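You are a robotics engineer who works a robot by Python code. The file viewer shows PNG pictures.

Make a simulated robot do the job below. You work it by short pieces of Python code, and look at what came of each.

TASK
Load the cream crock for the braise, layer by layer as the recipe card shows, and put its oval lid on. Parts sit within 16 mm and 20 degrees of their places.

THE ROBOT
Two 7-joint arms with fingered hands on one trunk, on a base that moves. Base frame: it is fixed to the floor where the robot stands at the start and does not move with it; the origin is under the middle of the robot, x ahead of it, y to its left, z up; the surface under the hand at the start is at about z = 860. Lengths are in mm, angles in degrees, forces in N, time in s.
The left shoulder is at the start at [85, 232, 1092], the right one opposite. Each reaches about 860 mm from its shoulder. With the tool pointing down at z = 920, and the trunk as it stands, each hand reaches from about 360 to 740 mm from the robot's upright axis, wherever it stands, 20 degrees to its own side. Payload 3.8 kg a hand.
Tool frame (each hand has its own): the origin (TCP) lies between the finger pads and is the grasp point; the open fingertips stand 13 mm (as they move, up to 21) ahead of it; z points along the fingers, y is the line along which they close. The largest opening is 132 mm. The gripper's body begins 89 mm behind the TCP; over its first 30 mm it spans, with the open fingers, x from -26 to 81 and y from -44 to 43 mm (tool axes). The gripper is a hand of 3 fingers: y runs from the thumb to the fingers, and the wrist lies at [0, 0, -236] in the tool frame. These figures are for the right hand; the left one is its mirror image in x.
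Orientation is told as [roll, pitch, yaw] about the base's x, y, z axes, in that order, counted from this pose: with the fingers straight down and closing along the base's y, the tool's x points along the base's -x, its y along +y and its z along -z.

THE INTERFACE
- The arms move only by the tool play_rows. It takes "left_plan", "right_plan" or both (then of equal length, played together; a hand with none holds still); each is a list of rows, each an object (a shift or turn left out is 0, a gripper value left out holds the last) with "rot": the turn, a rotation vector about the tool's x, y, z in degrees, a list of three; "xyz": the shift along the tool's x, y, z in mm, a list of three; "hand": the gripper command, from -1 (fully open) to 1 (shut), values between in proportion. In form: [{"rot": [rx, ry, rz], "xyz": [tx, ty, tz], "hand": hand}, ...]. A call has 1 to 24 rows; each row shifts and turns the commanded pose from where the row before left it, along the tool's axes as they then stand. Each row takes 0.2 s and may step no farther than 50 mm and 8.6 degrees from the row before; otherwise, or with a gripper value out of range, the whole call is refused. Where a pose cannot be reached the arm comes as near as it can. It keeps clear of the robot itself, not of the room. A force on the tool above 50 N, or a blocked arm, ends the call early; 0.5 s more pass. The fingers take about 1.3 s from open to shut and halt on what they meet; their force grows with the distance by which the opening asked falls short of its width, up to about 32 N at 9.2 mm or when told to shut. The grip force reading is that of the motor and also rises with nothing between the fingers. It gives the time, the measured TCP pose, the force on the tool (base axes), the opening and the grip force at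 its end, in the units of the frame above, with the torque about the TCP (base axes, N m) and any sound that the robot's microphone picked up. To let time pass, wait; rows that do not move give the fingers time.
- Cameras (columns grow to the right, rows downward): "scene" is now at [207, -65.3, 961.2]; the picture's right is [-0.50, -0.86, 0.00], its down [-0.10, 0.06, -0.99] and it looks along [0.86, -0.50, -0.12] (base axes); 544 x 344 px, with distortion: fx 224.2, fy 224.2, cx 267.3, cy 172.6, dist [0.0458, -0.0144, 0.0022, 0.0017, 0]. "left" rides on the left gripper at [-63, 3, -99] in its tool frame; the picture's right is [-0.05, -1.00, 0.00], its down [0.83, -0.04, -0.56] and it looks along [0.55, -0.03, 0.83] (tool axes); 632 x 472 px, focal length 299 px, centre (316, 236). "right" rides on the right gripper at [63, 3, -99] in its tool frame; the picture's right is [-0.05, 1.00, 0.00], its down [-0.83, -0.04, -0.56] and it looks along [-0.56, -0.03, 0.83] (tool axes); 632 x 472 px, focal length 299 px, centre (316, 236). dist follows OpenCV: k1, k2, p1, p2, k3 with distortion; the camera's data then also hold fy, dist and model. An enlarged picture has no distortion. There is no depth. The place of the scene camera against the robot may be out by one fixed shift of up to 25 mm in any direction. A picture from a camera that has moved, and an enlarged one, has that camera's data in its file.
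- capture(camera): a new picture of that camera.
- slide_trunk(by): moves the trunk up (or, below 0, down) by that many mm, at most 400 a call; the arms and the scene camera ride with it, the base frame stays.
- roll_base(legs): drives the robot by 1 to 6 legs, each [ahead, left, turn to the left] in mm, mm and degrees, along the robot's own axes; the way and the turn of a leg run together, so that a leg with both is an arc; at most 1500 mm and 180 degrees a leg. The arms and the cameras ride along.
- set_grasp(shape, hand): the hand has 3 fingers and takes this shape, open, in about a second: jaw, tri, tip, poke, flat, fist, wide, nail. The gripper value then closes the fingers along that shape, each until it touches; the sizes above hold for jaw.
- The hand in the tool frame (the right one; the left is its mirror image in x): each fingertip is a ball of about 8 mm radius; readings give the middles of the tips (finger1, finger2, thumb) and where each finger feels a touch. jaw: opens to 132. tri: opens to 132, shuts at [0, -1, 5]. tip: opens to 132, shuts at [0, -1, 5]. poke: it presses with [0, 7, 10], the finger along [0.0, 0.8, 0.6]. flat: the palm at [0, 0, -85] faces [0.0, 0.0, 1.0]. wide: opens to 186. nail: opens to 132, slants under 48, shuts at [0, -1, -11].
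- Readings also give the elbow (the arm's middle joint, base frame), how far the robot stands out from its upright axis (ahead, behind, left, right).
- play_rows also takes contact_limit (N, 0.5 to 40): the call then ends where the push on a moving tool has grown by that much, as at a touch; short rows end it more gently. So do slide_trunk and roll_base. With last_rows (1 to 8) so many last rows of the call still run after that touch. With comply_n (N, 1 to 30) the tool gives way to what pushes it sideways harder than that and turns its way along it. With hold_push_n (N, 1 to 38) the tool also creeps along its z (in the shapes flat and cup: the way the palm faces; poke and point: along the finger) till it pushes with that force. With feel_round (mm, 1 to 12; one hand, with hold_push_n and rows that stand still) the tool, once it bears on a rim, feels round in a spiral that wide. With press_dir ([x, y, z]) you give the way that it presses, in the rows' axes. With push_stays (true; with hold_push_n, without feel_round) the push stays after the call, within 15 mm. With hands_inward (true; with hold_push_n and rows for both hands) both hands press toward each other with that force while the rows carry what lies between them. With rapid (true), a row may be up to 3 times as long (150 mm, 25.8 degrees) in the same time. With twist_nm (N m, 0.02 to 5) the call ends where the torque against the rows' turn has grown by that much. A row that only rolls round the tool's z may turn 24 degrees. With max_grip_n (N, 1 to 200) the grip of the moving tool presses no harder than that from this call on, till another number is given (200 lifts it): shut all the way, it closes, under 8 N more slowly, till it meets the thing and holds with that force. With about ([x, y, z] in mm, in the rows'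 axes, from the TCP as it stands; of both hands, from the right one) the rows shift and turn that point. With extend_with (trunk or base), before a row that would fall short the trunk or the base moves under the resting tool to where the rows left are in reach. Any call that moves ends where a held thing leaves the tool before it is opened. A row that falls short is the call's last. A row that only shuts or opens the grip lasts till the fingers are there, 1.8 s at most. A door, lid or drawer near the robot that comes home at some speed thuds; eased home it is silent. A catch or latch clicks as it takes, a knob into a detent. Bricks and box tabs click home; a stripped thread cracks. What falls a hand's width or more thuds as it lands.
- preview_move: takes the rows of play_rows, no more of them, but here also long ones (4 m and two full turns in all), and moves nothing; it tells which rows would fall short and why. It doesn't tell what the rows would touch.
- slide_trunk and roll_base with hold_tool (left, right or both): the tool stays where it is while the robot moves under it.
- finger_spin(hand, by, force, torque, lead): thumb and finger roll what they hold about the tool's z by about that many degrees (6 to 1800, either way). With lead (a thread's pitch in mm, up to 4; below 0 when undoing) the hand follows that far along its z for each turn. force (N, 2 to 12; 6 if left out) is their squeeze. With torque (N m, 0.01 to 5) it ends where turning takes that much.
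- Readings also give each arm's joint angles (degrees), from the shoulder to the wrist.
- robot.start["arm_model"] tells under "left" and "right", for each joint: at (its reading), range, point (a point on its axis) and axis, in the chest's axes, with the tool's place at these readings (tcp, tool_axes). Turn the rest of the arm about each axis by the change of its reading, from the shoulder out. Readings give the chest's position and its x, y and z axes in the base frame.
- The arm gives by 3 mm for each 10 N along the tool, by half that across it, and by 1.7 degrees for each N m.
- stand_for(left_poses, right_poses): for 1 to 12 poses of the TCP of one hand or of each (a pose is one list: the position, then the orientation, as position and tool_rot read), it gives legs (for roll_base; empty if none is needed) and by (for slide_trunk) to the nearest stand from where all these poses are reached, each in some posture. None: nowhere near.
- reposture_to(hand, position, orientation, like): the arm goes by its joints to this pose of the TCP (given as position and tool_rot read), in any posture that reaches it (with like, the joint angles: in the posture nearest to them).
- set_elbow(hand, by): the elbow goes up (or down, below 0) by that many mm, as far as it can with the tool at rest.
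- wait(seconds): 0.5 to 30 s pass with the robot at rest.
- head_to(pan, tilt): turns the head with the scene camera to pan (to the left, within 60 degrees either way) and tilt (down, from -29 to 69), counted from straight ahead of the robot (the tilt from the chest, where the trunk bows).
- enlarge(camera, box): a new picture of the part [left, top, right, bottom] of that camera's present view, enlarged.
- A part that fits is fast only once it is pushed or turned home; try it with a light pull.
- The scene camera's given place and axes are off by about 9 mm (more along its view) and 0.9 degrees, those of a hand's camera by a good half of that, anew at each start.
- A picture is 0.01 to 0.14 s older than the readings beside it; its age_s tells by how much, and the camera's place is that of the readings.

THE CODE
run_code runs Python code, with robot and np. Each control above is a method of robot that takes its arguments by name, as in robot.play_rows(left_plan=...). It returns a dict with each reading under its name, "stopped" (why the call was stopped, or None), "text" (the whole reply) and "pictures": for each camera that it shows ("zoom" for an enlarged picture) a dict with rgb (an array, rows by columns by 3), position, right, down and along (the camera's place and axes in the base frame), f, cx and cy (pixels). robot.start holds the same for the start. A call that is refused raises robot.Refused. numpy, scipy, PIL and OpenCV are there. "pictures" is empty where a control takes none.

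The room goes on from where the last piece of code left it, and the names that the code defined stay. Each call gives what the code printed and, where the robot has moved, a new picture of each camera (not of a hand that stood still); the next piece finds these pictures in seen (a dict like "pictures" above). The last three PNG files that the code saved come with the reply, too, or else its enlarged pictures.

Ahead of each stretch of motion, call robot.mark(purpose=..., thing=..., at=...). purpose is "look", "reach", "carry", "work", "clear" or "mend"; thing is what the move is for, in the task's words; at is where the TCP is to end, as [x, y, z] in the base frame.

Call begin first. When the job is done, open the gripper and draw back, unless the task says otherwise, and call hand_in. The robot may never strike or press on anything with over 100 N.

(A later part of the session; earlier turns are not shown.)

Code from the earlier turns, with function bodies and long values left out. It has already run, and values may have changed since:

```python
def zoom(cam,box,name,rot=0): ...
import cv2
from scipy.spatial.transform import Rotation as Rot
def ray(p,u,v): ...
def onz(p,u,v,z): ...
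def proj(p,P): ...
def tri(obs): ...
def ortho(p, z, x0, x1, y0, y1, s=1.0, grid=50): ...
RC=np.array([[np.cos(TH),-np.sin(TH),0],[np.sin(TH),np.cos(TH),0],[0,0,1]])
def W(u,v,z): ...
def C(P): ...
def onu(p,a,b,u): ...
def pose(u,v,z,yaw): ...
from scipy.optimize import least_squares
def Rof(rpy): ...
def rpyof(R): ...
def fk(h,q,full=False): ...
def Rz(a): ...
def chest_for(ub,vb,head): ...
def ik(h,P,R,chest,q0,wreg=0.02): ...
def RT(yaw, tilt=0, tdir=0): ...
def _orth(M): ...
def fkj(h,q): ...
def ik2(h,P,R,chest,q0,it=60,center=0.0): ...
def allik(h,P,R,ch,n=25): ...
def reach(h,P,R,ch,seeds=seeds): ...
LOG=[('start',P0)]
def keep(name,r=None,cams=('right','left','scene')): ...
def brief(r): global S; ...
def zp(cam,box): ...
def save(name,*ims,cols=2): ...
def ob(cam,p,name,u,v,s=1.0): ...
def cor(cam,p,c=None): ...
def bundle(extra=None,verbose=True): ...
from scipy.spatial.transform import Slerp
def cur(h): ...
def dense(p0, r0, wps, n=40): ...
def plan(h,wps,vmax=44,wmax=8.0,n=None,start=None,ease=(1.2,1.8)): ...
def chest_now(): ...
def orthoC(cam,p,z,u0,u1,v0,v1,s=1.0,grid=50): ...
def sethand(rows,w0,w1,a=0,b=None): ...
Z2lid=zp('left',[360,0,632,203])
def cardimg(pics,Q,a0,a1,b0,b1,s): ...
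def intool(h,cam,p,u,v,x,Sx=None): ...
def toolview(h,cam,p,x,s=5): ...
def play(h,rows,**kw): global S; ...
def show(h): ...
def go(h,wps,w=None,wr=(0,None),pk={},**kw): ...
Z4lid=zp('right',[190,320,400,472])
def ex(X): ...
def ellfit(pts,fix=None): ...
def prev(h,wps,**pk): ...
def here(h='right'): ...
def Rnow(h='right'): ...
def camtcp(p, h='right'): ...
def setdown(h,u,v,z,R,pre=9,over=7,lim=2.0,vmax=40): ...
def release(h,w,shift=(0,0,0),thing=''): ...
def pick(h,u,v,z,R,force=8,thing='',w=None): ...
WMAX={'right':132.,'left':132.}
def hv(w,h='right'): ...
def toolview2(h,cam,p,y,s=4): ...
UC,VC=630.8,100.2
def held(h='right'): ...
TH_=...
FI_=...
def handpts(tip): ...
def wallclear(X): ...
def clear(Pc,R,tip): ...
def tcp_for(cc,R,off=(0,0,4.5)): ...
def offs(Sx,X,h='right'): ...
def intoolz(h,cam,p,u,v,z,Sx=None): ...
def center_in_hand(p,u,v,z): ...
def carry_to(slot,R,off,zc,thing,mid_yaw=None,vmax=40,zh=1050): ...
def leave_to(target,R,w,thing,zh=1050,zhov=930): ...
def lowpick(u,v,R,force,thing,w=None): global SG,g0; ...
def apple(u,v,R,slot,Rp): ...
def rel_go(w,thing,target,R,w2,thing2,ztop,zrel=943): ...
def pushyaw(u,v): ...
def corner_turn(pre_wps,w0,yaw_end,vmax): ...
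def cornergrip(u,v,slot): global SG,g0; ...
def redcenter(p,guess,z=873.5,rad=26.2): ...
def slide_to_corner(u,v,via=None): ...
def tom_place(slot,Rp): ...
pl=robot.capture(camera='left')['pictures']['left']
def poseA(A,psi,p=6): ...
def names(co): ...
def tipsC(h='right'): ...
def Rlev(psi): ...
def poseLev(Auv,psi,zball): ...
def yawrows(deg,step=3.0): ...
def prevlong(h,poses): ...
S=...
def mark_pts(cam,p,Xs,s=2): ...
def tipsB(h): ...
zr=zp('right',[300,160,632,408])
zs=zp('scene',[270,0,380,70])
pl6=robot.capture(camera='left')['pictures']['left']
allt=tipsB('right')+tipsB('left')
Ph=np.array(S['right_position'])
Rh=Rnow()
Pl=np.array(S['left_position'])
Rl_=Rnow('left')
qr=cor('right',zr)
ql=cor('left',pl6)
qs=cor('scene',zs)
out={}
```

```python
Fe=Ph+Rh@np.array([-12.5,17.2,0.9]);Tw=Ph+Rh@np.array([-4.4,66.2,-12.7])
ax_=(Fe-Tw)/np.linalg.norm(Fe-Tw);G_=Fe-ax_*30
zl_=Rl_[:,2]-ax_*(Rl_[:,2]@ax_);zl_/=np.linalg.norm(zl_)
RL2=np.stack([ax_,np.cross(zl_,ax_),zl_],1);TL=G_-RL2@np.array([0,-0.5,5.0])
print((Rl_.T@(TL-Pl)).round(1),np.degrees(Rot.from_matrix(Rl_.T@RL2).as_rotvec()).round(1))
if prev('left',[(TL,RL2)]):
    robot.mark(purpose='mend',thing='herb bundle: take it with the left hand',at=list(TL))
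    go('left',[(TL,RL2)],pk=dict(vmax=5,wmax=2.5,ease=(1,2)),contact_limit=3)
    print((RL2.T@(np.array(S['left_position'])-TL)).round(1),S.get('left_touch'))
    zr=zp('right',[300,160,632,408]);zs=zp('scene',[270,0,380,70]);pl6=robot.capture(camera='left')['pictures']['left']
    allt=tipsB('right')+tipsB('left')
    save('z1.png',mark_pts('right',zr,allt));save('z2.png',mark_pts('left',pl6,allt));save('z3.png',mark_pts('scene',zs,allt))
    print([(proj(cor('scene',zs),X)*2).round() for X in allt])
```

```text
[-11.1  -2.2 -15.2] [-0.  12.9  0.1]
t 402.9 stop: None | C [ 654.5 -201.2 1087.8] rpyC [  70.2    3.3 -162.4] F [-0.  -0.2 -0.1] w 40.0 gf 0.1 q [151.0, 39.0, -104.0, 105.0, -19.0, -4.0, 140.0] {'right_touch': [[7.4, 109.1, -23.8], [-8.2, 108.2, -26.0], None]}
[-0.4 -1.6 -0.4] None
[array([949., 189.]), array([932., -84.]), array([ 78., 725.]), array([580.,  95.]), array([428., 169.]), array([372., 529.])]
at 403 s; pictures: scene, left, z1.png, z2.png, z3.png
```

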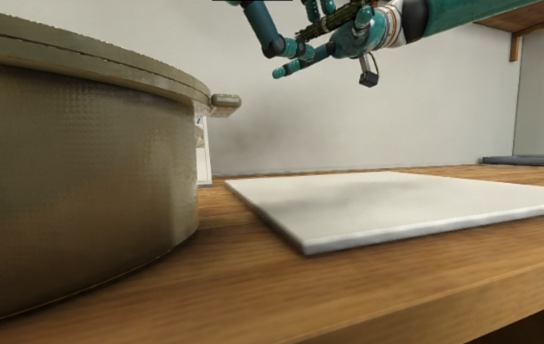

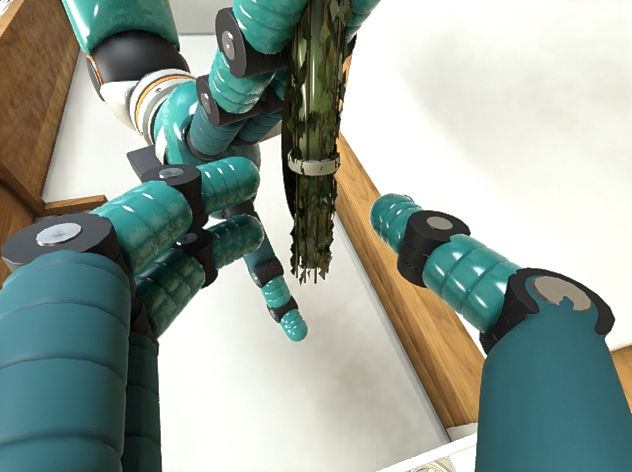

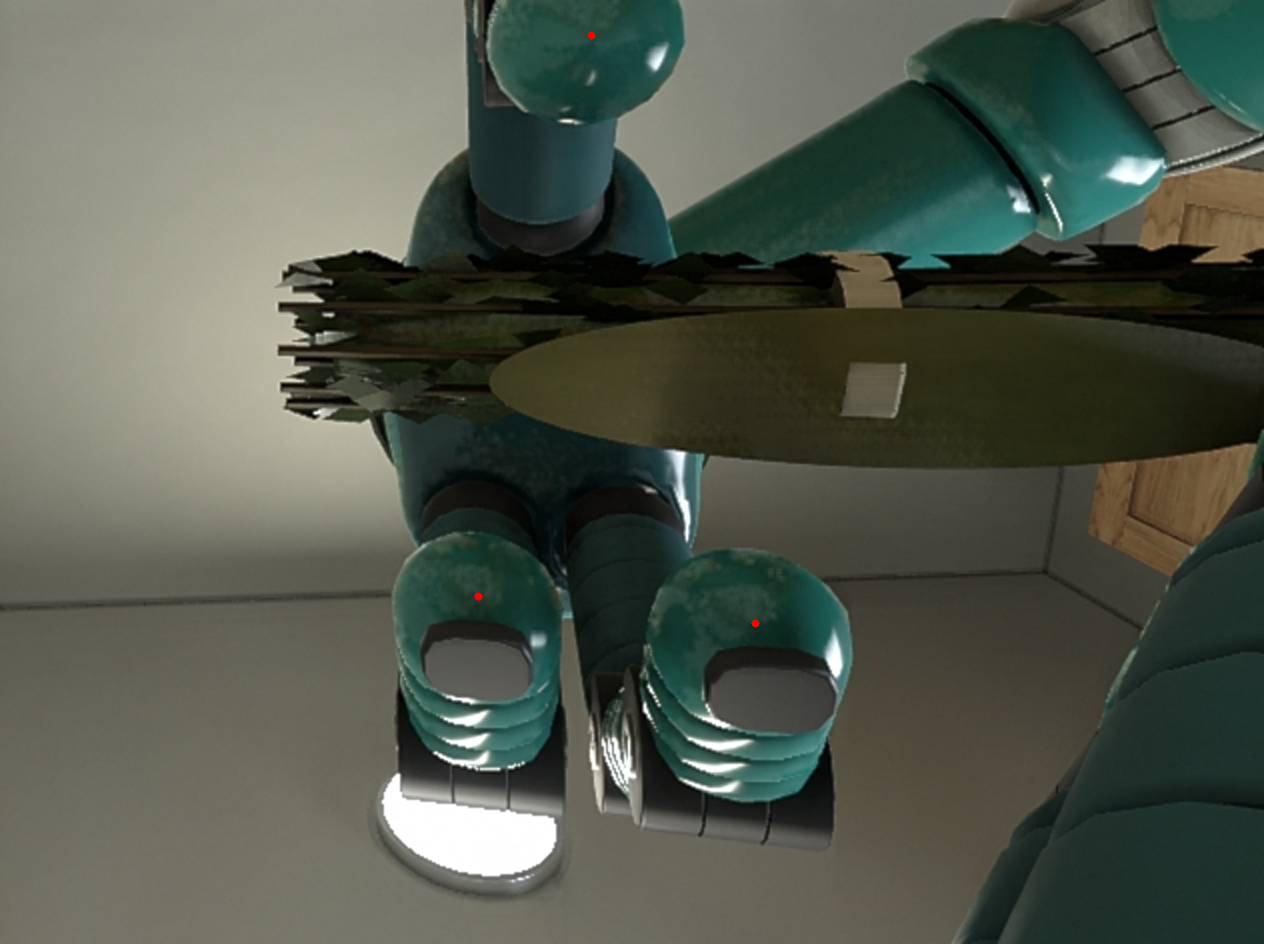

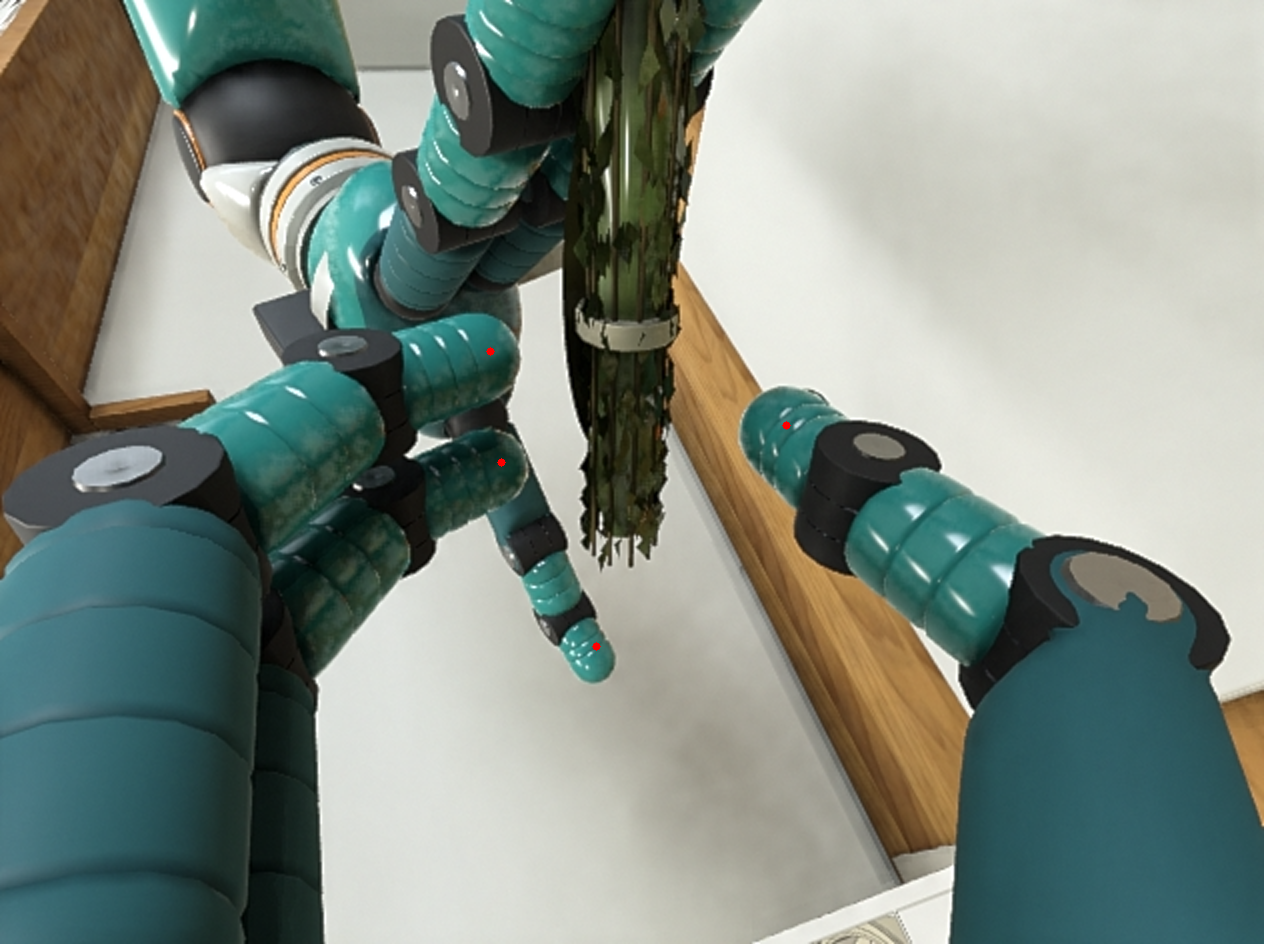

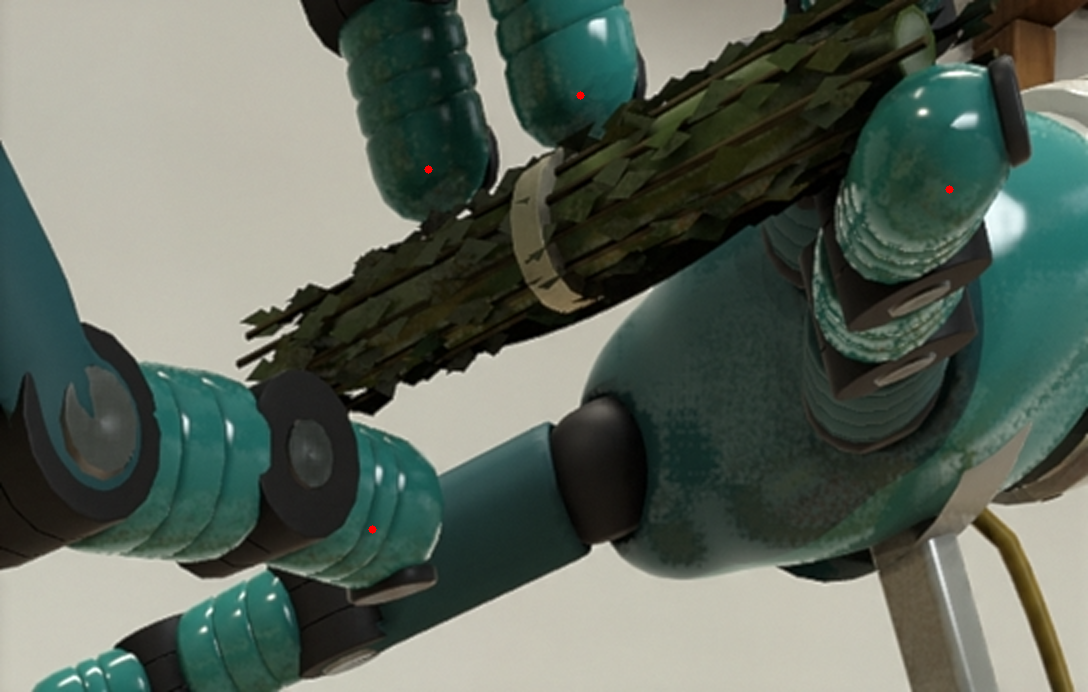

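```python
play('left',[{'hand':1.0}],max_grip_n=20)
print(S['left_fingertips'],S.get('left_touch'))
if held('left') and S['left_gripper_width']>8:
    d_=Rnow().T@(-ax_)
    robot.mark(purpose='mend',thing='herb bundle: draw the right fingertips off its end',at=list(np.array(S['right_position'])-ax_*14))
    play('right',[{'xyz':(d_*3.5).round(3).tolist()} for _ in range(4)],contact_limit=30)
    show('left');print(S['left_fingertips'],S.get('left_touch'),S['right_fingertips'])
zs=zp('scene',[270,0,380,70]);save('z3.png',zs)
```

```text
t 404.4 stop: None | C [ 654.5 -201.7 1087.9] rpyC [  70.2    3.3 -162.4] F [-0.9 -0.  -0.9] w 13.4 gf 20.0 q [151.0, 39.0, -104.0, 105.0, -19.0, -4.0, 140.0] {'left_touch': [[-11.7, 7.6, 4.7], [10.7, 6.1, 5.6], [-0.4, -10.5, 5.0]], 'right_touch': [[8.0, 108.5, -24.7], [-7.9, 108.9, -25.0], None]}
[[-11.5, 14.3, 4.8], [12.0, 13.1, 4.6], [-0.4, -18.2, 3.8]] [[-11.7, 7.6, 4.7], [10.7, 6.1, 5.6], [-0.4, -10.5, 5.0]]
t 405.7 stop: None | C [ 689.9 -205.  1076.7] rpyC [  0.1 -69.9  90. ] F [ 1.1 -0.4 -0.6] w 186.1 gf 0.0 q [121.0, 112.0, -93.0, 104.0, -6.0, 64.0, 8.0] {'left_touch': [[-12.3, 8.2, 4.9], [11.5, 7.7, 5.1], [0.3, -10.1, 4.2]], 'right_touch': [[6.1, 98.9, -23.3], [-8.5, 100.2, -24.6], None]}
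t 405.7 stop: None | C [ 654.6 -201.5 1087.8] rpyC [  70.2    3.3 -162.4] F [-0.5 -0.2  0.4] w 11.8 gf 20.2 q [151.0, 39.0, -104.0, 105.0, -19.0, -4.0, 140.0] {'left_touch': [[-12.3, 8.2, 4.9], [11.5, 7.7, 5.1], [0.3, -10.1, 4.2]], 'right_touch': [[6.1, 98.9, -23.3], [-8.5, 100.2, -24.6], None]}
[[-12.0, 14.6, 6.1], [12.0, 13.1, 4.6], [-0.8, -15.7, 3.5]] [[-12.3, 8.2, 4.9], [11.5, 7.7, 5.1], [0.3, -10.1, 4.2]] [[12.4, 110.7, -20.3], [-12.2, 113.1, -22.1], [-0.1, -101.4, -16.1]]
at 406 s; pictures: scene, right, left, z3.png
```

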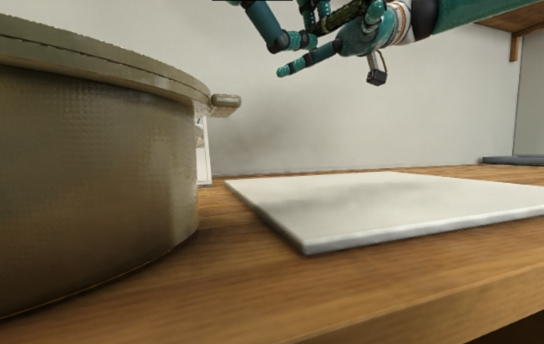

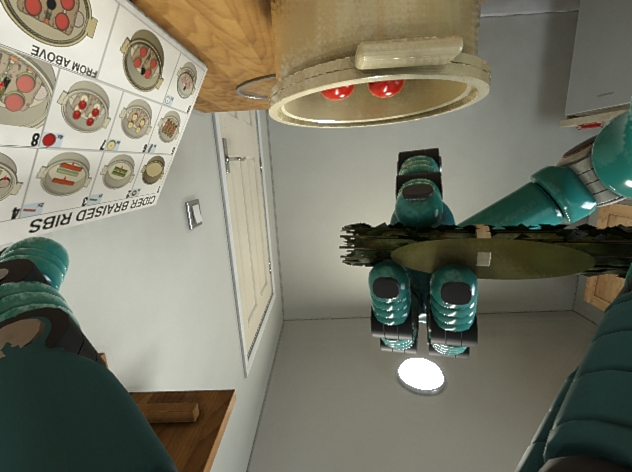

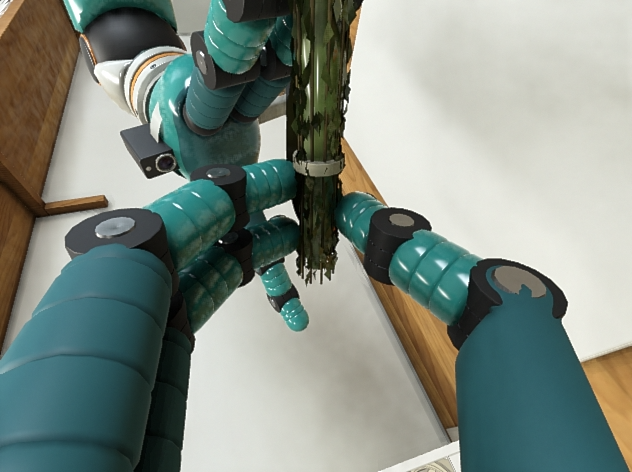

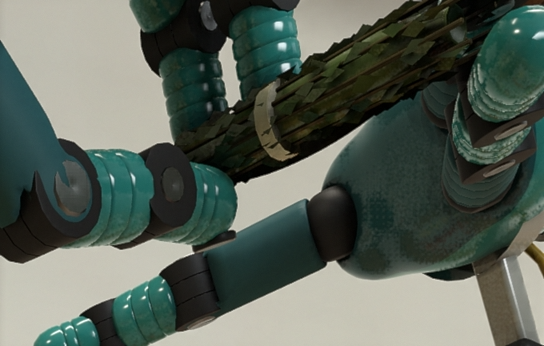

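```python
def herb_from_left():
    Pl=np.array(S['left_position']);Rl_=Rnow('left');t_=np.array(S['left_touch'],float)
    mid=(t_[0]+t_[1])/2;c0=(mid+t_[2])/2;c0[0]=0
    a_=t_[1]-t_[0];a_/=np.linalg.norm(a_);a_=(a_+np.array([1,0,0]))/np.linalg.norm(a_+np.array([1,0,0]))
    return Pl+Rl_@c0,Rl_@a_
Hc,Ha=herb_from_left();print(C(Hc).round(1),C(Ha).round(3))
Ph=np.array(S['right_position']);Rh=Rnow()
leaf=-Rh[:,2];leaf-=Ha*(leaf@Ha);leaf/=np.linalg.norm(leaf)
def Rgrip(Ha,leaf,roll):
    z_=-leaf;Rg=np.stack([Ha,np.cross(z_,Ha),z_],1)
    return Rg@Rot.from_rotvec([np.radians(roll),0,0]).as_matrix()
for rl in (12,-12):
    Rg=Rgrip(Ha,leaf,rl);print(rl,'leaf in tool',(Rg.T@leaf).round(2),'z',C(Rg[:,2]).round(2),'y',C(Rg[:,1]).round(2))
print(FI_,TH_)
```

```text
[ 655.9 -205.2 1085.2] [0.952 0.302 0.046]
12 leaf in tool [-0.   -0.21 -0.98] z [-0.29  0.94 -0.17] y [ 0.09 -0.15 -0.98]
-12 leaf in tool [-0.    0.21 -0.98] z [-0.23  0.8  -0.55] y [ 0.2  -0.52 -0.83]
{'t': [17, 26, 42, 95.5], 'dj': [31.8, 37.9, 49, 88], 'djz': [-19.7, -21.3, -21, -32], 'mj': [42.7, 48.2, 54, 64], 'mjz': [-50, -51.6, -54, -56], 'tz': [4.6, 4.8, 5, -7.7]} {'t': [17.4, 27.8, 45.9, 96.4], 'dj': [27.3, 34.8, 48.5, 87], 'djz': [-21, -21.5, -22, -33], 'mj': [49, 54, 59, 65], 'mjz': [-48, -50, -54, -56], 'tz': [3, 4, 4, -10]}
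at 406 s; pictures: none, as the robot has not moved
```

```python
TOM=[np.array([UC+a_*34.6,VC+b_*54.4,942.]) for a_ in(-1,1) for b_ in(-1,1)]
def tomclear(hc,Rp,tip,dx=0):
    Rc_=RC.T@Rp;t_=np.array(hc,float)-Rc_@np.array([dx,0,4.5]);o={}
    for k,v in handpts(tip).items():
        Pn=v@Rc_.T+t_;d_=[]
        for T_ in TOM:
            d1=np.linalg.norm(Pn-T_,axis=1)-26
            rr=np.linalg.norm(Pn[:,:2]-T_[:2],axis=1)-29;zz=Pn[:,2]-942
            d2=np.where((rr>0)&(zz>0),np.hypot(rr,zz),np.maximum(rr,zz));d_.append(min(d1.min(),d2.min()))
        o[k]=round(float(min(d_)),1)
    o['low']=round(float(min((v@Rc_.T+t_)[:,2].min() for v in handpts(tip).values())),1)
    return o
for roll in (0,8,12,16):
    Rp=RT(180,roll,-90)
    for z_ in (932,938,944):
        print(roll,z_,[tomclear((UC+3,VC+1,z_),Rp,tp,dx=8) for tp in (17,21)])
```

```text
0 932 [{'th': 2.3, 'f1': -1.1, 'f2': -6.6, 'body': 62.9, 'low': 921.4}, {'th': 0.8, 'f1': -2.4, 'f2': -8.3, 'body': 62.9, 'low': 921.3}]
0 938 [{'th': 5.1, 'f1': 1.7, 'f2': -3.1, 'body': 68.8, 'low': 927.4}, {'th': 3.7, 'f1': 0.7, 'f2': -4.3, 'body': 68.8, 'low': 927.3}]
0 944 [{'th': 7.8, 'f1': 5.2, 'f2': 1.0, 'body': 74.6, 'low': 933.4}, {'th': 5.0, 'f1': 4.0, 'f2': -1.1, 'body': 74.6, 'low': 933.3}]
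8 932 [{'th': -0.9, 'f1': 3.2, 'f2': -1.3, 'body': 55.5, 'low': 920.2}, {'th': -2.4, 'f1': 2.1, 'f2': -2.6, 'body': 55.5, 'low': 919.3}]
8 938 [{'th': 1.1, 'f1': 6.2, 'f2': 2.2, 'body': 61.4, 'low': 926.2}, {'th': -0.4, 'f1': 4.8, 'f2': -1.2, 'body': 61.4, 'low': 925.3}]
8 944 [{'th': 4.2, 'f1': 8.2, 'f2': 3.6, 'body': 67.3, 'low': 932.2}, {'th': 2.8, 'f1': 5.8, 'f2': 2.0, 'body': 67.3, 'low': 931.3}]
12 932 [{'th': -2.2, 'f1': 5.5, 'f2': 1.4, 'body': 51.8, 'low': 918.8}, {'th': -3.6, 'f1': 4.3, 'f2': -1.1, 'body': 51.8, 'low': 917.7}]
12 938 [{'th': -0.5, 'f1': 7.9, 'f2': 2.4, 'body': 57.7, 'low': 924.8}, {'th': -2.0, 'f1': 5.0, 'f2': -0.7, 'body': 57.7, 'low': 923.7}]
12 944 [{'th': 2.2, 'f1': 9.1, 'f2': 5.2, 'body': 63.6, 'low': 930.8}, {'th': 0.7, 'f1': 7.3, 'f2': 2.4, 'body': 63.6, 'low': 929.7}]
16 932 [{'th': -3.5, 'f1': 7.7, 'f2': 2.7, 'body': 48.3, 'low': 917.6}, {'th': -4.8, 'f1': 5.2, 'f2': -0.8, 'body': 48.3, 'low': 916.1}]
16 938 [{'th': -1.8, 'f1': 8.1, 'f2': 2.7, 'body': 54.1, 'low': 923.6}, {'th': -3.3, 'f1': 5.4, 'f2': 1.5, 'body': 54.1, 'low': 922.1}]
16 944 [{'th': 0.4, 'f1': 10.3, 'f2': 6.0, 'body': 59.9, 'low': 929.6}, {'th': -1.1, 'f1': 7.9, 'f2': 2.5, 'body': 59.9, 'low': 928.1}]
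at 406 s; pictures: none, as the robot has not moved
```

```python
Rg=Rgrip(Ha,leaf,-5);TG=Hc-Ha*32.5-Rg@np.array([0,-0.5,5.0])
Ph=np.array(S['right_position']);Rh=Rnow()
p1=Ph+Rh@np.array([0,12,-10.]);p2=Ph+Rh@np.array([0,30,-75.])
sl=Slerp([0,1],Rot.from_matrix([Rh,Rg]))
robot.mark(purpose='mend',thing='herb bundle: draw the right hand off',at=list(p2))
go('right',[(p1,Rh,6),(p2,Rh)],pk=dict(vmax=20,ease=(1.5,1.5)))
print(S.get('left_touch'))
if not S['stopped'] and S.get('right_touch') is None:
    S=robot.set_grasp(shape='jaw',hand='right');WMAX['right']=132;show('right');print(S['right_fingertips'],S.get('left_touch'))
    wR=[(TG-Rg[:,2]*75,sl(0.9).as_matrix(),25),(TG-Rg[:,2]*32,Rg)]
    print(prev('right',wR+[(TG,Rg)]))
```

```text
t 407.3 stop: None | C [ 660.2 -276.3 1102.9] rpyC [  0.1 -69.8  89.8] F [-0.2  0.4 -0.3] w 186.1 gf 0.1 q [120.0, 120.0, -90.0, 99.0, -6.0, 76.0, 8.0] {'left_touch': [[-11.9, 7.7, 4.9], [11.3, 8.0, 5.2], [-0.6, -10.3, 3.3]]}
[[-11.9, 7.7, 4.9], [11.3, 8.0, 5.2], [-0.6, -10.3, 3.3]]
t 408.2 stop: None | C [ 660.3 -275.7 1102.7] rpyC [  0.2 -69.9  90. ] F [-1.   0.9 -1. ] w 131.8 gf 0.2 q [120.0, 120.0, -90.0, 99.0, -6.0, 76.0, 8.0] {'left_touch': [[-12.1, 8.3, 5.3], [11.3, 8.8, 4.2], [-0.2, -9.8, 4.2]]}
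[[12.2, 73.0, 6.2], [-12.1, 75.0, 5.2], [0.4, -75.4, 4.2]] [[-12.1, 8.3, 5.3], [11.3, 8.8, 4.2], [-0.2, -9.8, 4.2]]
True
at 408 s; pictures: scene, right
```

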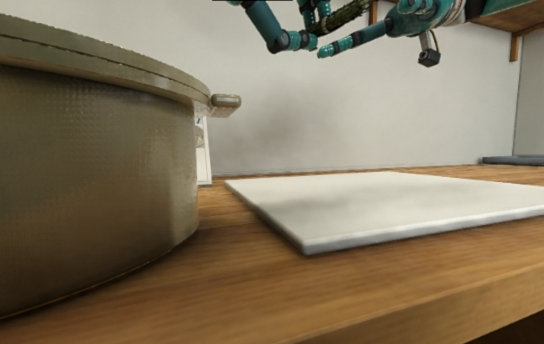

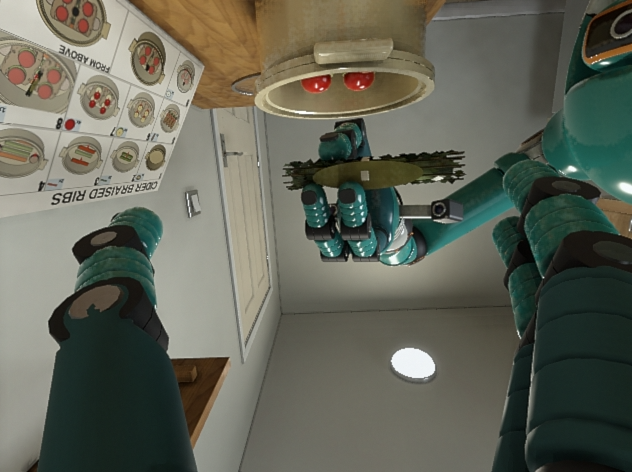

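```python
Hc2,Ha2=herb_from_left();print(C(Hc2).round(1),C(Ha2).round(3))
robot.mark(purpose='reach',thing='herb bundle',at=list(TG))
go('right',wR,w=40,wr=(0,9),pk=dict(vmax=20,wmax=8,ease=(1.5,3)))
print((Rg.T@(np.array(S['right_position'])-TG)).round(1),S.get('left_touch'))
zr=zp('right',[200,60,440,330]);zs=zp('scene',[270,0,400,82]);pl6=robot.capture(camera='left')['pictures']['left']
Hc2,Ha2=herb_from_left()
pts=tipsB('right')+tipsB('left')+[Hc2+Ha2*30,Hc2-Ha2*21,Hc2-Ha2*72]
save('z1.png',mark_pts('right',zr,pts));save('z2.png',mark_pts('left',pl6,pts));save('z3.png',mark_pts('scene',zs,pts))
```

```text
[ 655.8 -205.5 1085.8] [0.945 0.319 0.076]
t 411.7 stop: None | C [ 634.4 -247.9 1101.8] rpyC [ -63.2    2.7 -162.5] F [-0.6  0.4  0.2] w 41.0 gf 0.0 q [121.0, 112.0, -86.0, 97.0, -11.0, 87.0, -84.0] {'left_touch': [[-12.4, 8.4, 5.1], [10.8, 6.8, 5.5], [-0.1, -9.7, 3.9]]}
[ -0.1  -1.3 -33.7] [[-12.4, 8.4, 5.1], [10.8, 6.8, 5.5], [-0.1, -9.7, 3.9]]
at 412 s; pictures: scene, right, z1.png, z2.png, z3.png
```

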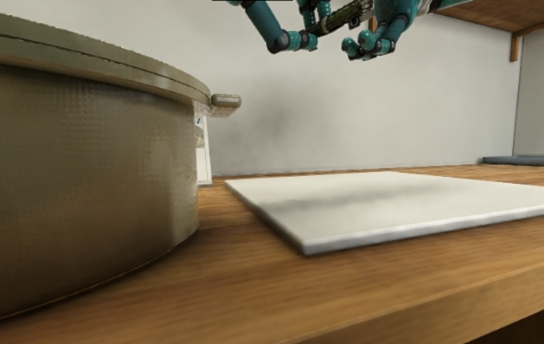

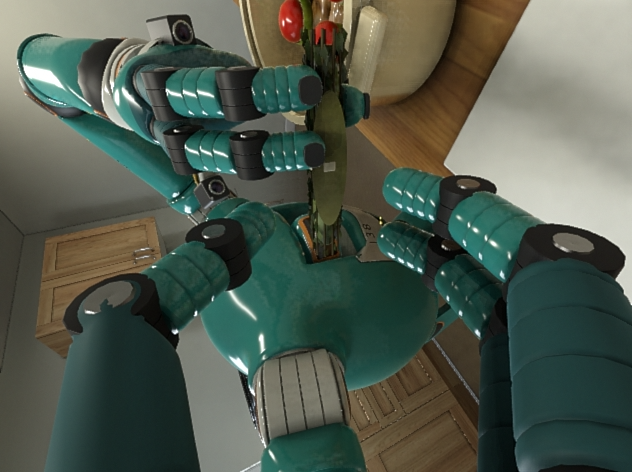

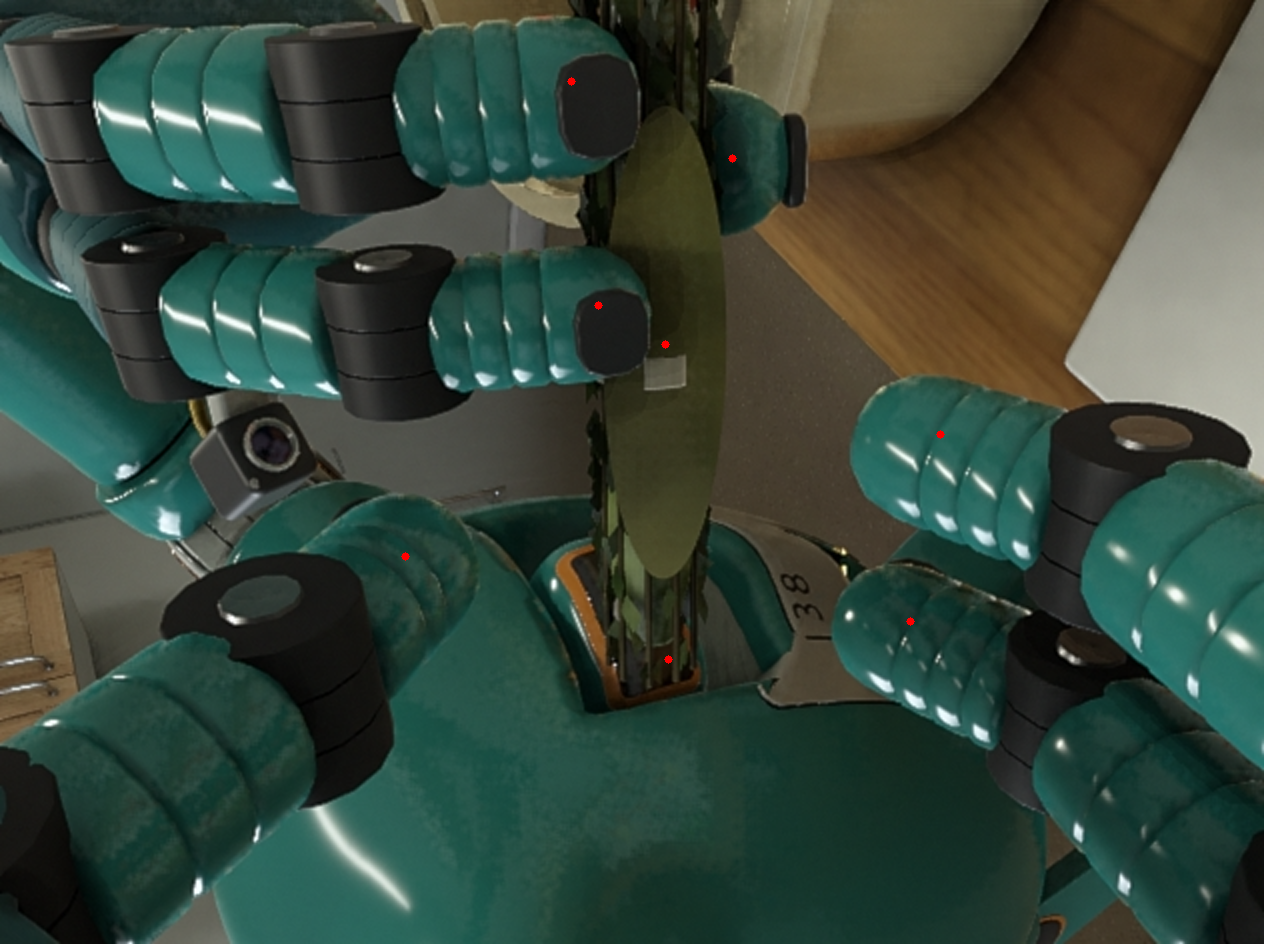

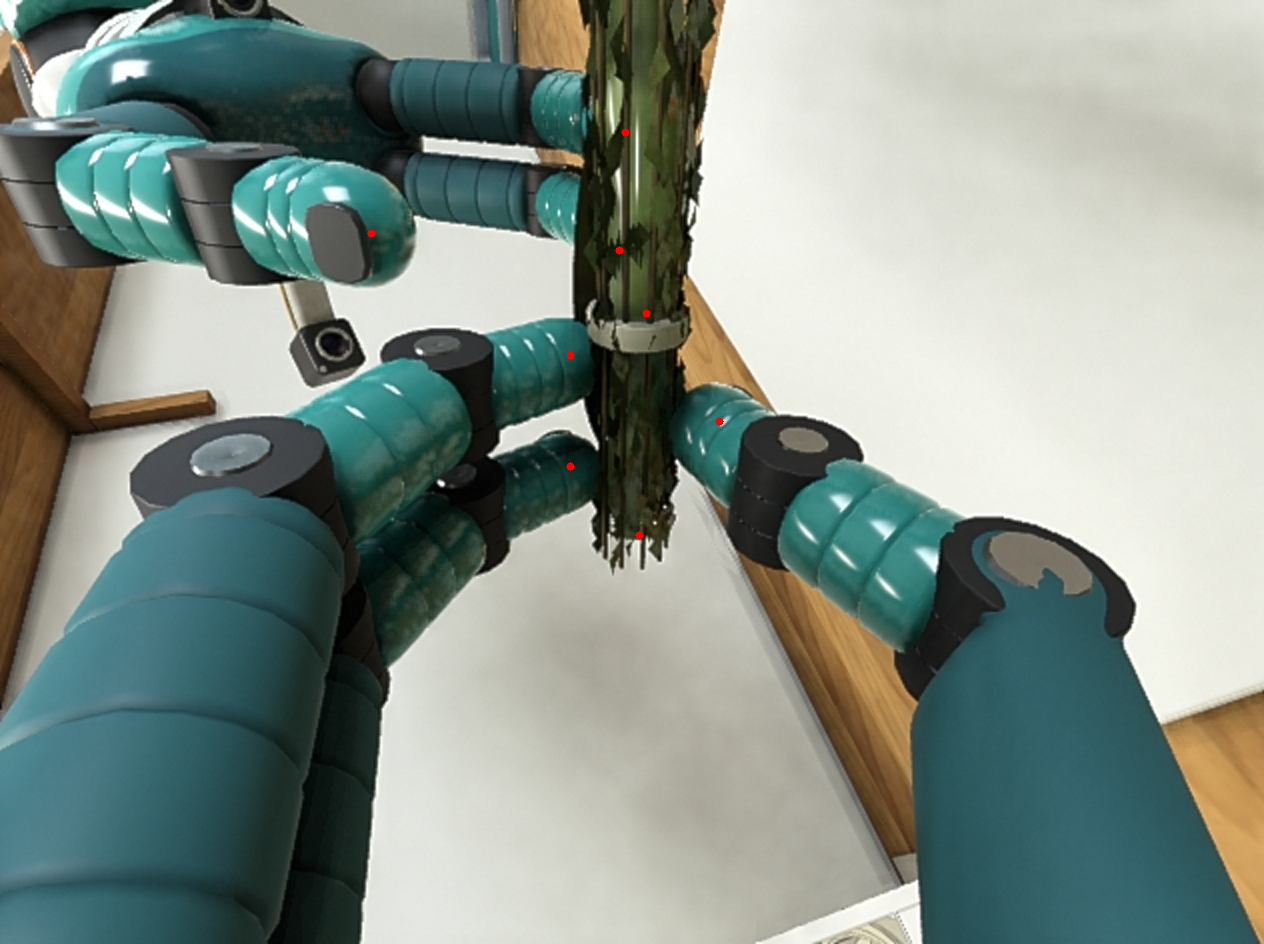

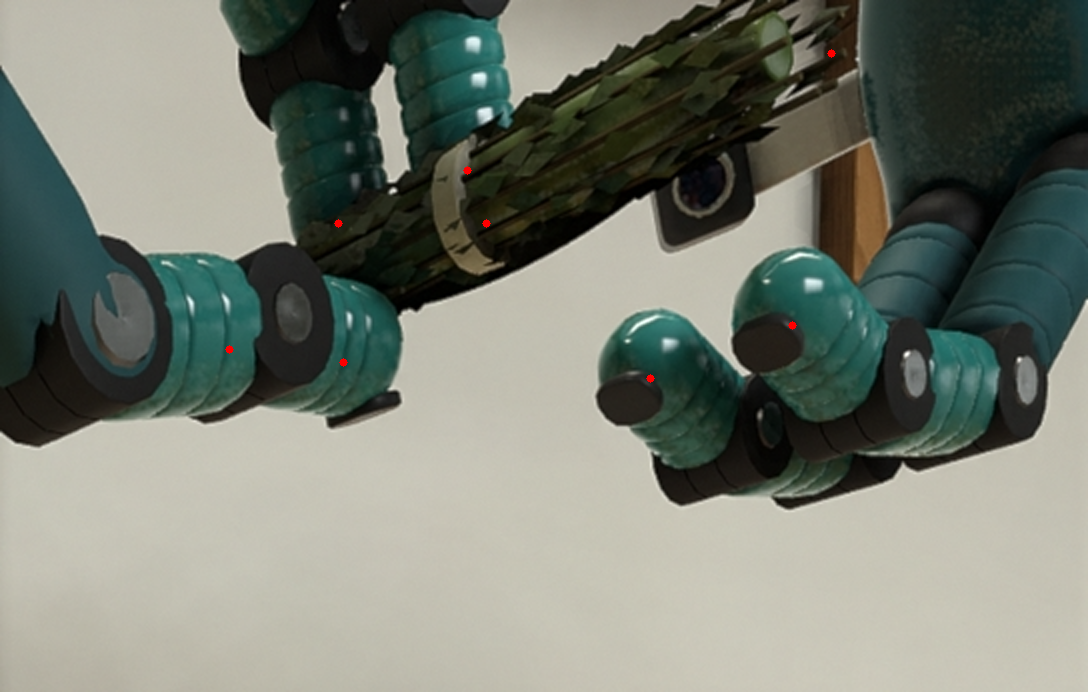

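```python
Hm=(Hc+Hc2)/2;Am=(Ha+Ha2);Am/=np.linalg.norm(Am)
lf=leaf-Am*(leaf@Am);lf/=np.linalg.norm(lf)
Rg=Rgrip(Am,lf,-5);TG=Hm-Am*32.5-Rg@np.array([0,0,4.8])
go('right',[(TG-Rg[:,2]*7,Rg)],pk=dict(vmax=10,ease=(1,2)),contact_limit=3)
if not S['stopped']: go('right',[(TG,Rg)],pk=dict(vmax=2.5,ease=(0,0)),contact_limit=3)
err=Rg.T@(np.array(S['right_position'])-TG);print(err.round(1),S.get('left_touch'),S.get('right_touch'))
if not S['stopped'] and abs(err[2])<1.6:
    play('right',[{'hand':hv(24)},{'hand':1.0}],max_grip_n=8)
    print(S['right_fingertips'],S.get('right_touch'),S.get('left_touch'))
zs=zp('scene',[270,0,400,82]);save('z3.png',zs)
```

```text
t 413.2 stop: None | C [ 626.3 -224.9 1088.2] rpyC [ -63.1    2.  -162.4] F [-0.4 -0.8 -1. ] w 40.8 gf 0.0 q [120.0, 112.0, -86.0, 102.0, -12.0, 82.0, -84.0] {'left_touch': [[-12.1, 8.5, 5.3], [11.0, 6.4, 5.6], [-0.2, -9.3, 4.1]]}
t 414.4 stop: None | C [ 627.  -219.4 1086.3] rpyC [ -63.5    2.  -162.2] F [-0.2 -0.1  0.6] w 40.8 gf 0.0 q [119.0, 111.0, -86.0, 103.0, -11.0, 81.0, -84.0] {'left_touch': [[-11.9, 8.1, 5.1], [10.9, 7.7, 5.0], [0.2, -9.7, 3.9]]}
[ 0.7  0.2 -0.3] [[-11.9, 8.1, 5.1], [10.9, 7.7, 5.0], [0.2, -9.7, 3.9]] None
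t 416.9 stop: None | C [ 626.7 -219.2 1086.8] rpyC [ -63.6    2.  -162.4] F [-0.8  0.8  0.5] w 12.3 gf 7.6 q [119.0, 111.0, -86.0, 103.0, -11.0, 81.0, -84.0] {'left_touch': [[-11.9, 7.7, 5.6], [10.8, 7.4, 5.3], [-0.3, -9.7, 3.1]], 'right_touch': [[12.0, 8.0, 3.4], [-11.5, 6.9, 4.2], [-0.5, -9.3, 6.5]]}
[[12.8, 14.0, 4.9], [-12.5, 12.8, 5.1], [1.1, -15.8, 4.3]] [[12.0, 8.0, 3.4], [-11.5, 6.9, 4.2], [-0.5, -9.3, 6.5]] [[-11.9, 7.7, 5.6], [10.8, 7.4, 5.3], [-0.3, -9.7, 3.1]]
at 417 s; pictures: scene, right, z3.png
```

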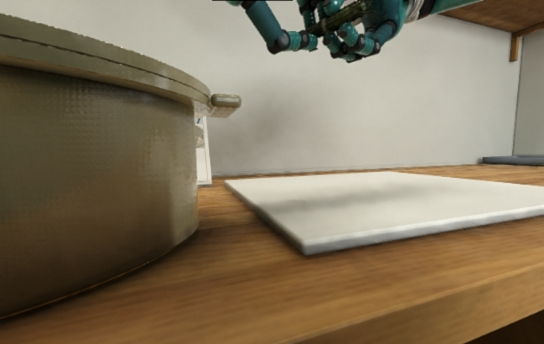

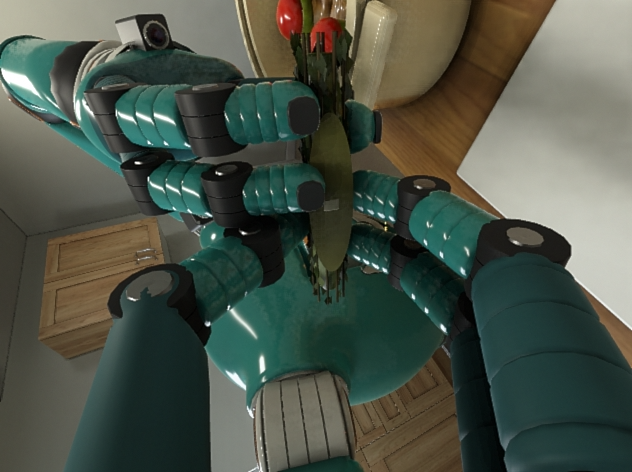

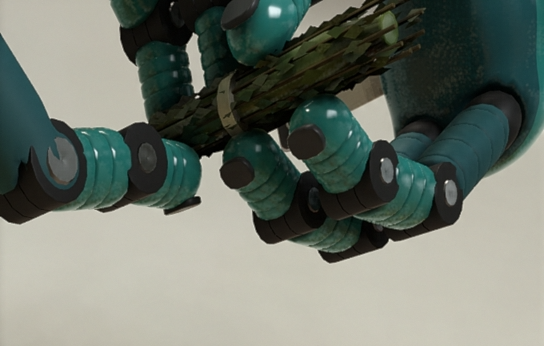

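```python
robot.mark(purpose='clear',thing='herb bundle (left hand lets go)',at=list(np.array(S['left_position'])-Rnow('left')[:,2]*45))
play('left',[{'hand':hv(40,'left')}])
print(S['right_fingertips'],S.get('right_touch'),S.get('left_touch'))
if held('right') and S.get('left_touch') is None:
    Pl=np.array(S['left_position']);Rl_=Rnow('left')
    go('left',[(Pl+Rl_@np.array([4,0,-12.]),Rl_,6),(Pl+Rl_@np.array([10,0,-45.]),Rl_)],pk=dict(vmax=16,ease=(1.5,1)))
    print(S['right_fingertips'],S.get('right_touch'))
zr=zp('right',[200,0,460,330]);zs=zp('scene',[270,0,400,82])
save('z1.png',zr);save('z3.png',zs)
```

```text
t 418.2 stop: None | C [ 654.9 -202.3 1088.4] rpyC [  70.2    3.3 -162.4] F [-0.5  0.1  0.4] w 40.2 gf 0.2 q [151.0, 39.0, -104.0, 105.0, -19.0, -4.0, 140.0] {'right_touch': [[12.7, 7.9, 3.8], [-11.0, 6.4, 4.5], [0.0, -9.4, 5.0]]}
[[12.8, 14.0, 4.9], [-12.5, 12.8, 5.1], [1.1, -15.8, 4.3]] [[12.7, 7.9, 3.8], [-11.0, 6.4, 4.5], [0.0, -9.4, 5.0]] None
t 419.7 stop: None | C [ 649.2 -158.1 1102.8] rpyC [  70.2    3.3 -162.4] F [-0.4  0.1  0. ] w 40.3 gf 0.0 q [151.0, 47.0, -104.0, 110.0, -19.0, -1.0, 138.0] {'right_touch': [[11.5, 8.1, 4.1], [-11.1, 7.0, 4.2], [-0.1, -8.8, 4.9]]}
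[[12.8, 14.0, 4.9], [-12.5, 12.8, 5.1], [1.1, -15.8, 4.3]] [[11.5, 8.1, 4.1], [-11.1, 7.0, 4.2], [-0.1, -8.8, 4.9]]
at 420 s; pictures: scene, left, z1.png, z3.png
```

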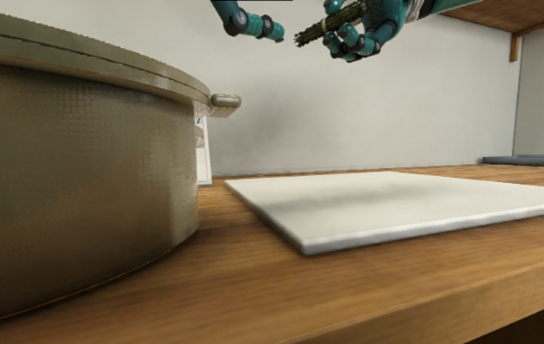

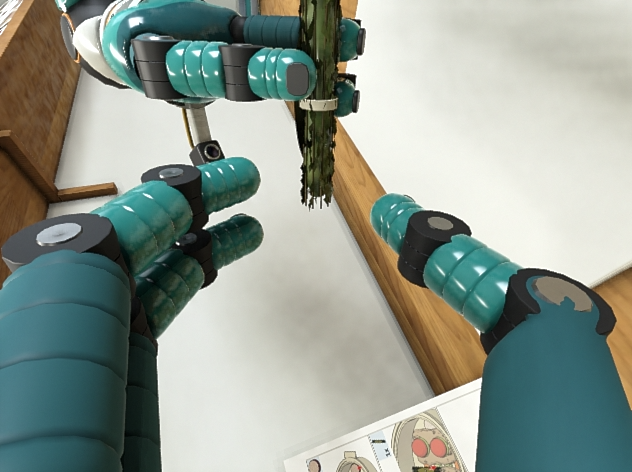

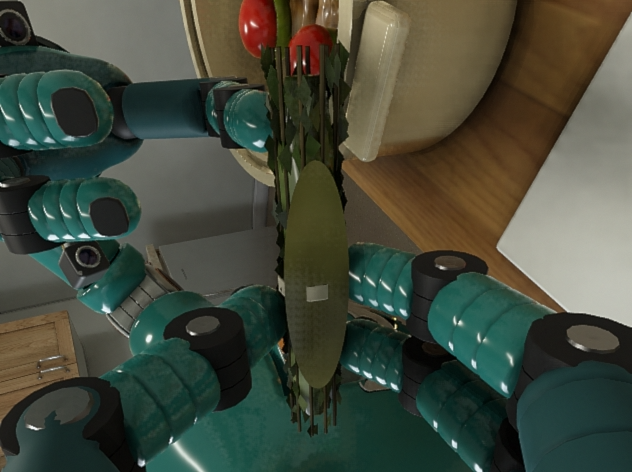

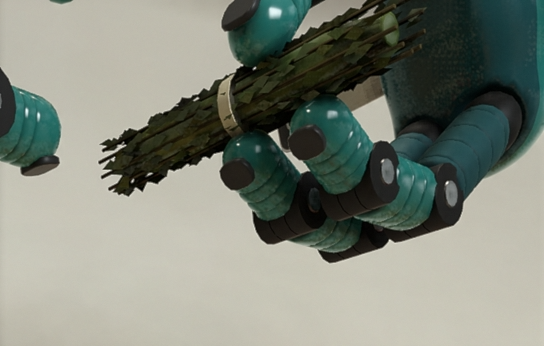

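```python
for nm in ('Z2lid','Z4lid'):
    o_=globals()[nm];print(nm,type(o_),C(o_['position']).round(),o_['rgb'].shape)
print([(n,[k for k in p_]) for n,p_ in LOG[:12]])
a1=orthoC('left',pl,868,520,1000,300,800,1.5,50)
a2=orthoC('left',Z2lid,868,520,1000,300,800,1.5,50)
a3=orthoC('right',Z4lid,868,520,1000,300,800,1.5,50)
save('o.png',a1,a2,a3,cols=3)
save('z1.png',Z2lid,Z4lid)
```

```text
Z2lid <class 'dict'> [ 504.  482. 1268.] (472, 632, 3)
Z4lid <class 'dict'> [ 645.   38. 1150.] (472, 632, 3)
[('start', ['scene', 'right', 'left']), ('base', ['scene', 'right', 'left']), ('hover1', ['scene', 'right', 'left']), ('celA', ['scene', 'right', 'left']), ('over1', ['scene', 'right', 'left']), ('in1', ['scene', 'right', 'left']), ('hoverB', ['scene', 'right', 'left']), ('overB', ['scene', 'right', 'left']), ('inB', ['scene', 'right', 'left']), ('hoverC1', ['scene', 'right', 'left']), ('gC1', ['right']), ('drop', ['scene', 'right', 'left'])]
at 420 s; pictures: z1.png
```

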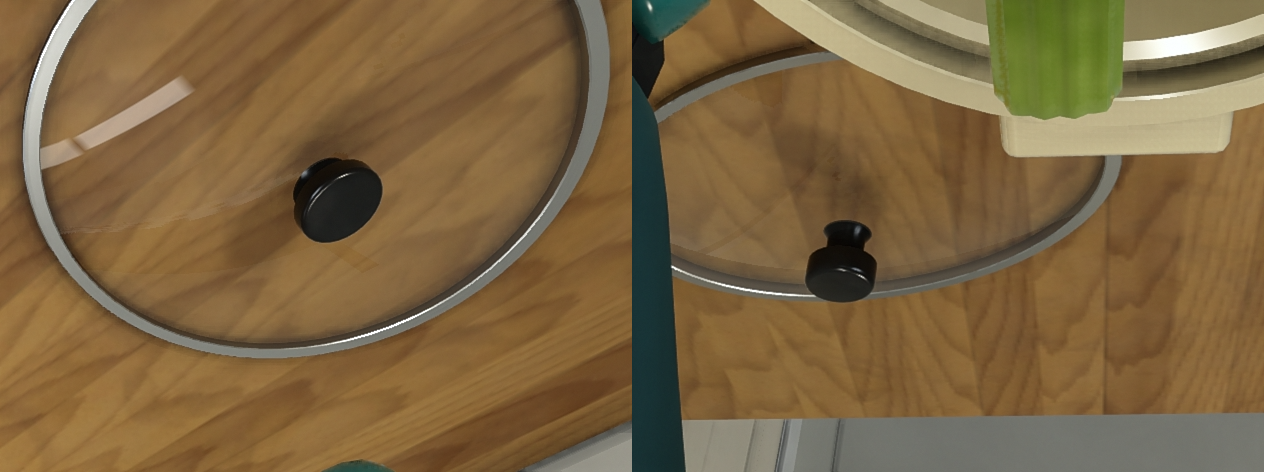

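```python
oa=(cor('left',Z2lid),343,205);ob_=(cor('right',Z4lid),209,283);oc=(cor('left',pl),1015/2,175/2)
for obs in ([oa,ob_],[oc,ob_],[oa,ob_,oc]):
    X,e_=tri(obs);print(C(X).round(1),np.round(e_,1))
save('lid_ortho.png',a1,a2,a3,cols=3)
```

```text
[764.6 513.6 916. ] [1.1 1.1]
[765.2 513.1 916.8] [2. 2.]
[765.3 513.4 916.7] [0.3 2.1 1.9]
at 420 s; pictures: none, as the robot has not moved
```

View /lid_ortho.png

```text
The path /lid_ortho.png does not exist. Please provide a valid path.
```

```python
import os;print(os.getcwd())
def rim_pts(cam,p,z,centre,rmin=95,rmax=185):
    q_=cor(cam,p);out=[]
    hsv=cv2.cvtColor(p['rgb'],cv2.COLOR_RGB2HSV).astype(np.float32);sat=hsv[...,1]
    for th in np.radians(np.arange(0,360,6)):
        rr=np.arange(rmin,rmax,0.25);X=np.stack([centre[0]+rr*np.cos(th),centre[1]+rr*np.sin(th),np.full_like(rr,z)],1)@RC.T
        uv=proj(q_,X)-.5;ok=(uv[:,0]>1)&(uv[:,0]<sat.shape[1]-2)&(uv[:,1]>1)&(uv[:,1]<sat.shape[0]-2)
        s_=cv2.remap(sat,uv[:,0].astype(np.float32)[None],uv[:,1].astype(np.float32)[None],cv2.INTER_LINEAR)[0]
        g_=(s_<70)&ok;idx=np.where(g_)[0]
        if len(idx)<12 or len(idx)>60 or idx[-1]-idx[0]>len(idx)+8 or not ok[min(idx[-1]+8,len(ok)-1)] or not ok[max(idx[0]-8,0)]: continue
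        out.append((th,rr[idx[0]],rr[idx[-1]]))
    return np.array(out)
for nm,cam,p_ in (('pl','left',pl),('Z2','left',Z2lid)):
    o_=rim_pts(cam,p_,866,(765,513));rm=(o_[:,1]+o_[:,2])/2
    pts=np.stack([765+rm*np.cos(o_[:,0]),513+rm*np.sin(o_[:,0])],1)
    def f_(x_):
        c2,s2=np.cos(x_[4]),np.sin(x_[4]);du=pts[:,0]-x_[0];dv=pts[:,1]-x_[1];U=c2*du+s2*dv;V=-s2*du+c2*dv
        return (np.sqrt((U/x_[3])**2+(V/x_[2])**2)-1)*130
    s_=least_squares(f_,[765,513,150,115,0],loss='soft_l1');print(nm,len(pts),s_.x[:4].round(1),np.degrees(s_.x[4]).round(1),np.abs(s_.fun).mean().round(2),(o_[:,2]-o_[:,1]).mean().round(1))
save('lid_ortho2.png',a1,a2,a3,cols=3)
```

```text
/workdir/runs/start0
pl 37 [767.  512.9 112.6 151.7] 24.1 0.17 9.4
Z2 36 [765.6 512.7 112.2 151.4] -155.6 0.19 8.6
at 420 s; pictures: none, as the robot has not moved
```

```python
LID=np.array([765.3,513.2]);LIDA=24.2
for y1 in (60,90,114):
    tx=prevlong('left',[(W(680,250,1100),RT((197+y1)/2,30,-90)),(W(*LID,1000),RT(y1)),(W(*LID,904),RT(y1)),(W(740,440,1050),RT(y1+10)),(W(UC,VC,1060),RT(y1+65.8)),(W(UC,VC,1030),RT(y1+65.8))])
    print(y1,tx.split('\n')[0])
    ps_=[list(W(*LID,904))+list(rpyof(RT(y1))),list(W(*LID,1000))+list(rpyof(RT(y1))),list(W(735,430,1060))+list(rpyof(RT(y1+12))),list(W(UC,VC,1065))+list(rpyof(RT(y1+65.8))),list(W(UC,VC,1028))+list(rpyof(RT(y1+65.8)))]
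    print('   ',robot.stand_for(left_poses=[[float(a_) for a_ in p_] for p_ in ps_])['text'])
```

```text
60 left hand would fall short: row 2, 3 (row 2: the arm is stretched; short by 67.0 mm and 16.0 degrees; another posture of the arm reaches the last pose; with extend_with the robot looks for a place from which the rows are in reach)
    legs: [[0.0, 150.0, 0.0], [0.0, 0.0, -30.0]]
by: 0.0
90 left hand would fall short: row 2, 3 (row 2: the arm is stretched; short by 60.0 mm and 13.0 degrees; another posture of the arm reaches the last pose; with extend_with the robot looks for a place from which the rows are in reach)
    legs: [[0.0, 150.0, 0.0], [0.0, 0.0, -30.0]]
by: 0.0
114 left hand would fall short: row 2, 3 (row 2: the arm is stretched; short by 58.0 mm and 9.0 degrees; another posture of the arm reaches the last pose; with extend_with the robot looks for a place from which the rows are in reach)
    legs: [[0.0, 150.0, 0.0], [0.0, 0.0, -30.0]]
by: 0.0
at 420 s; pictures: scene
```

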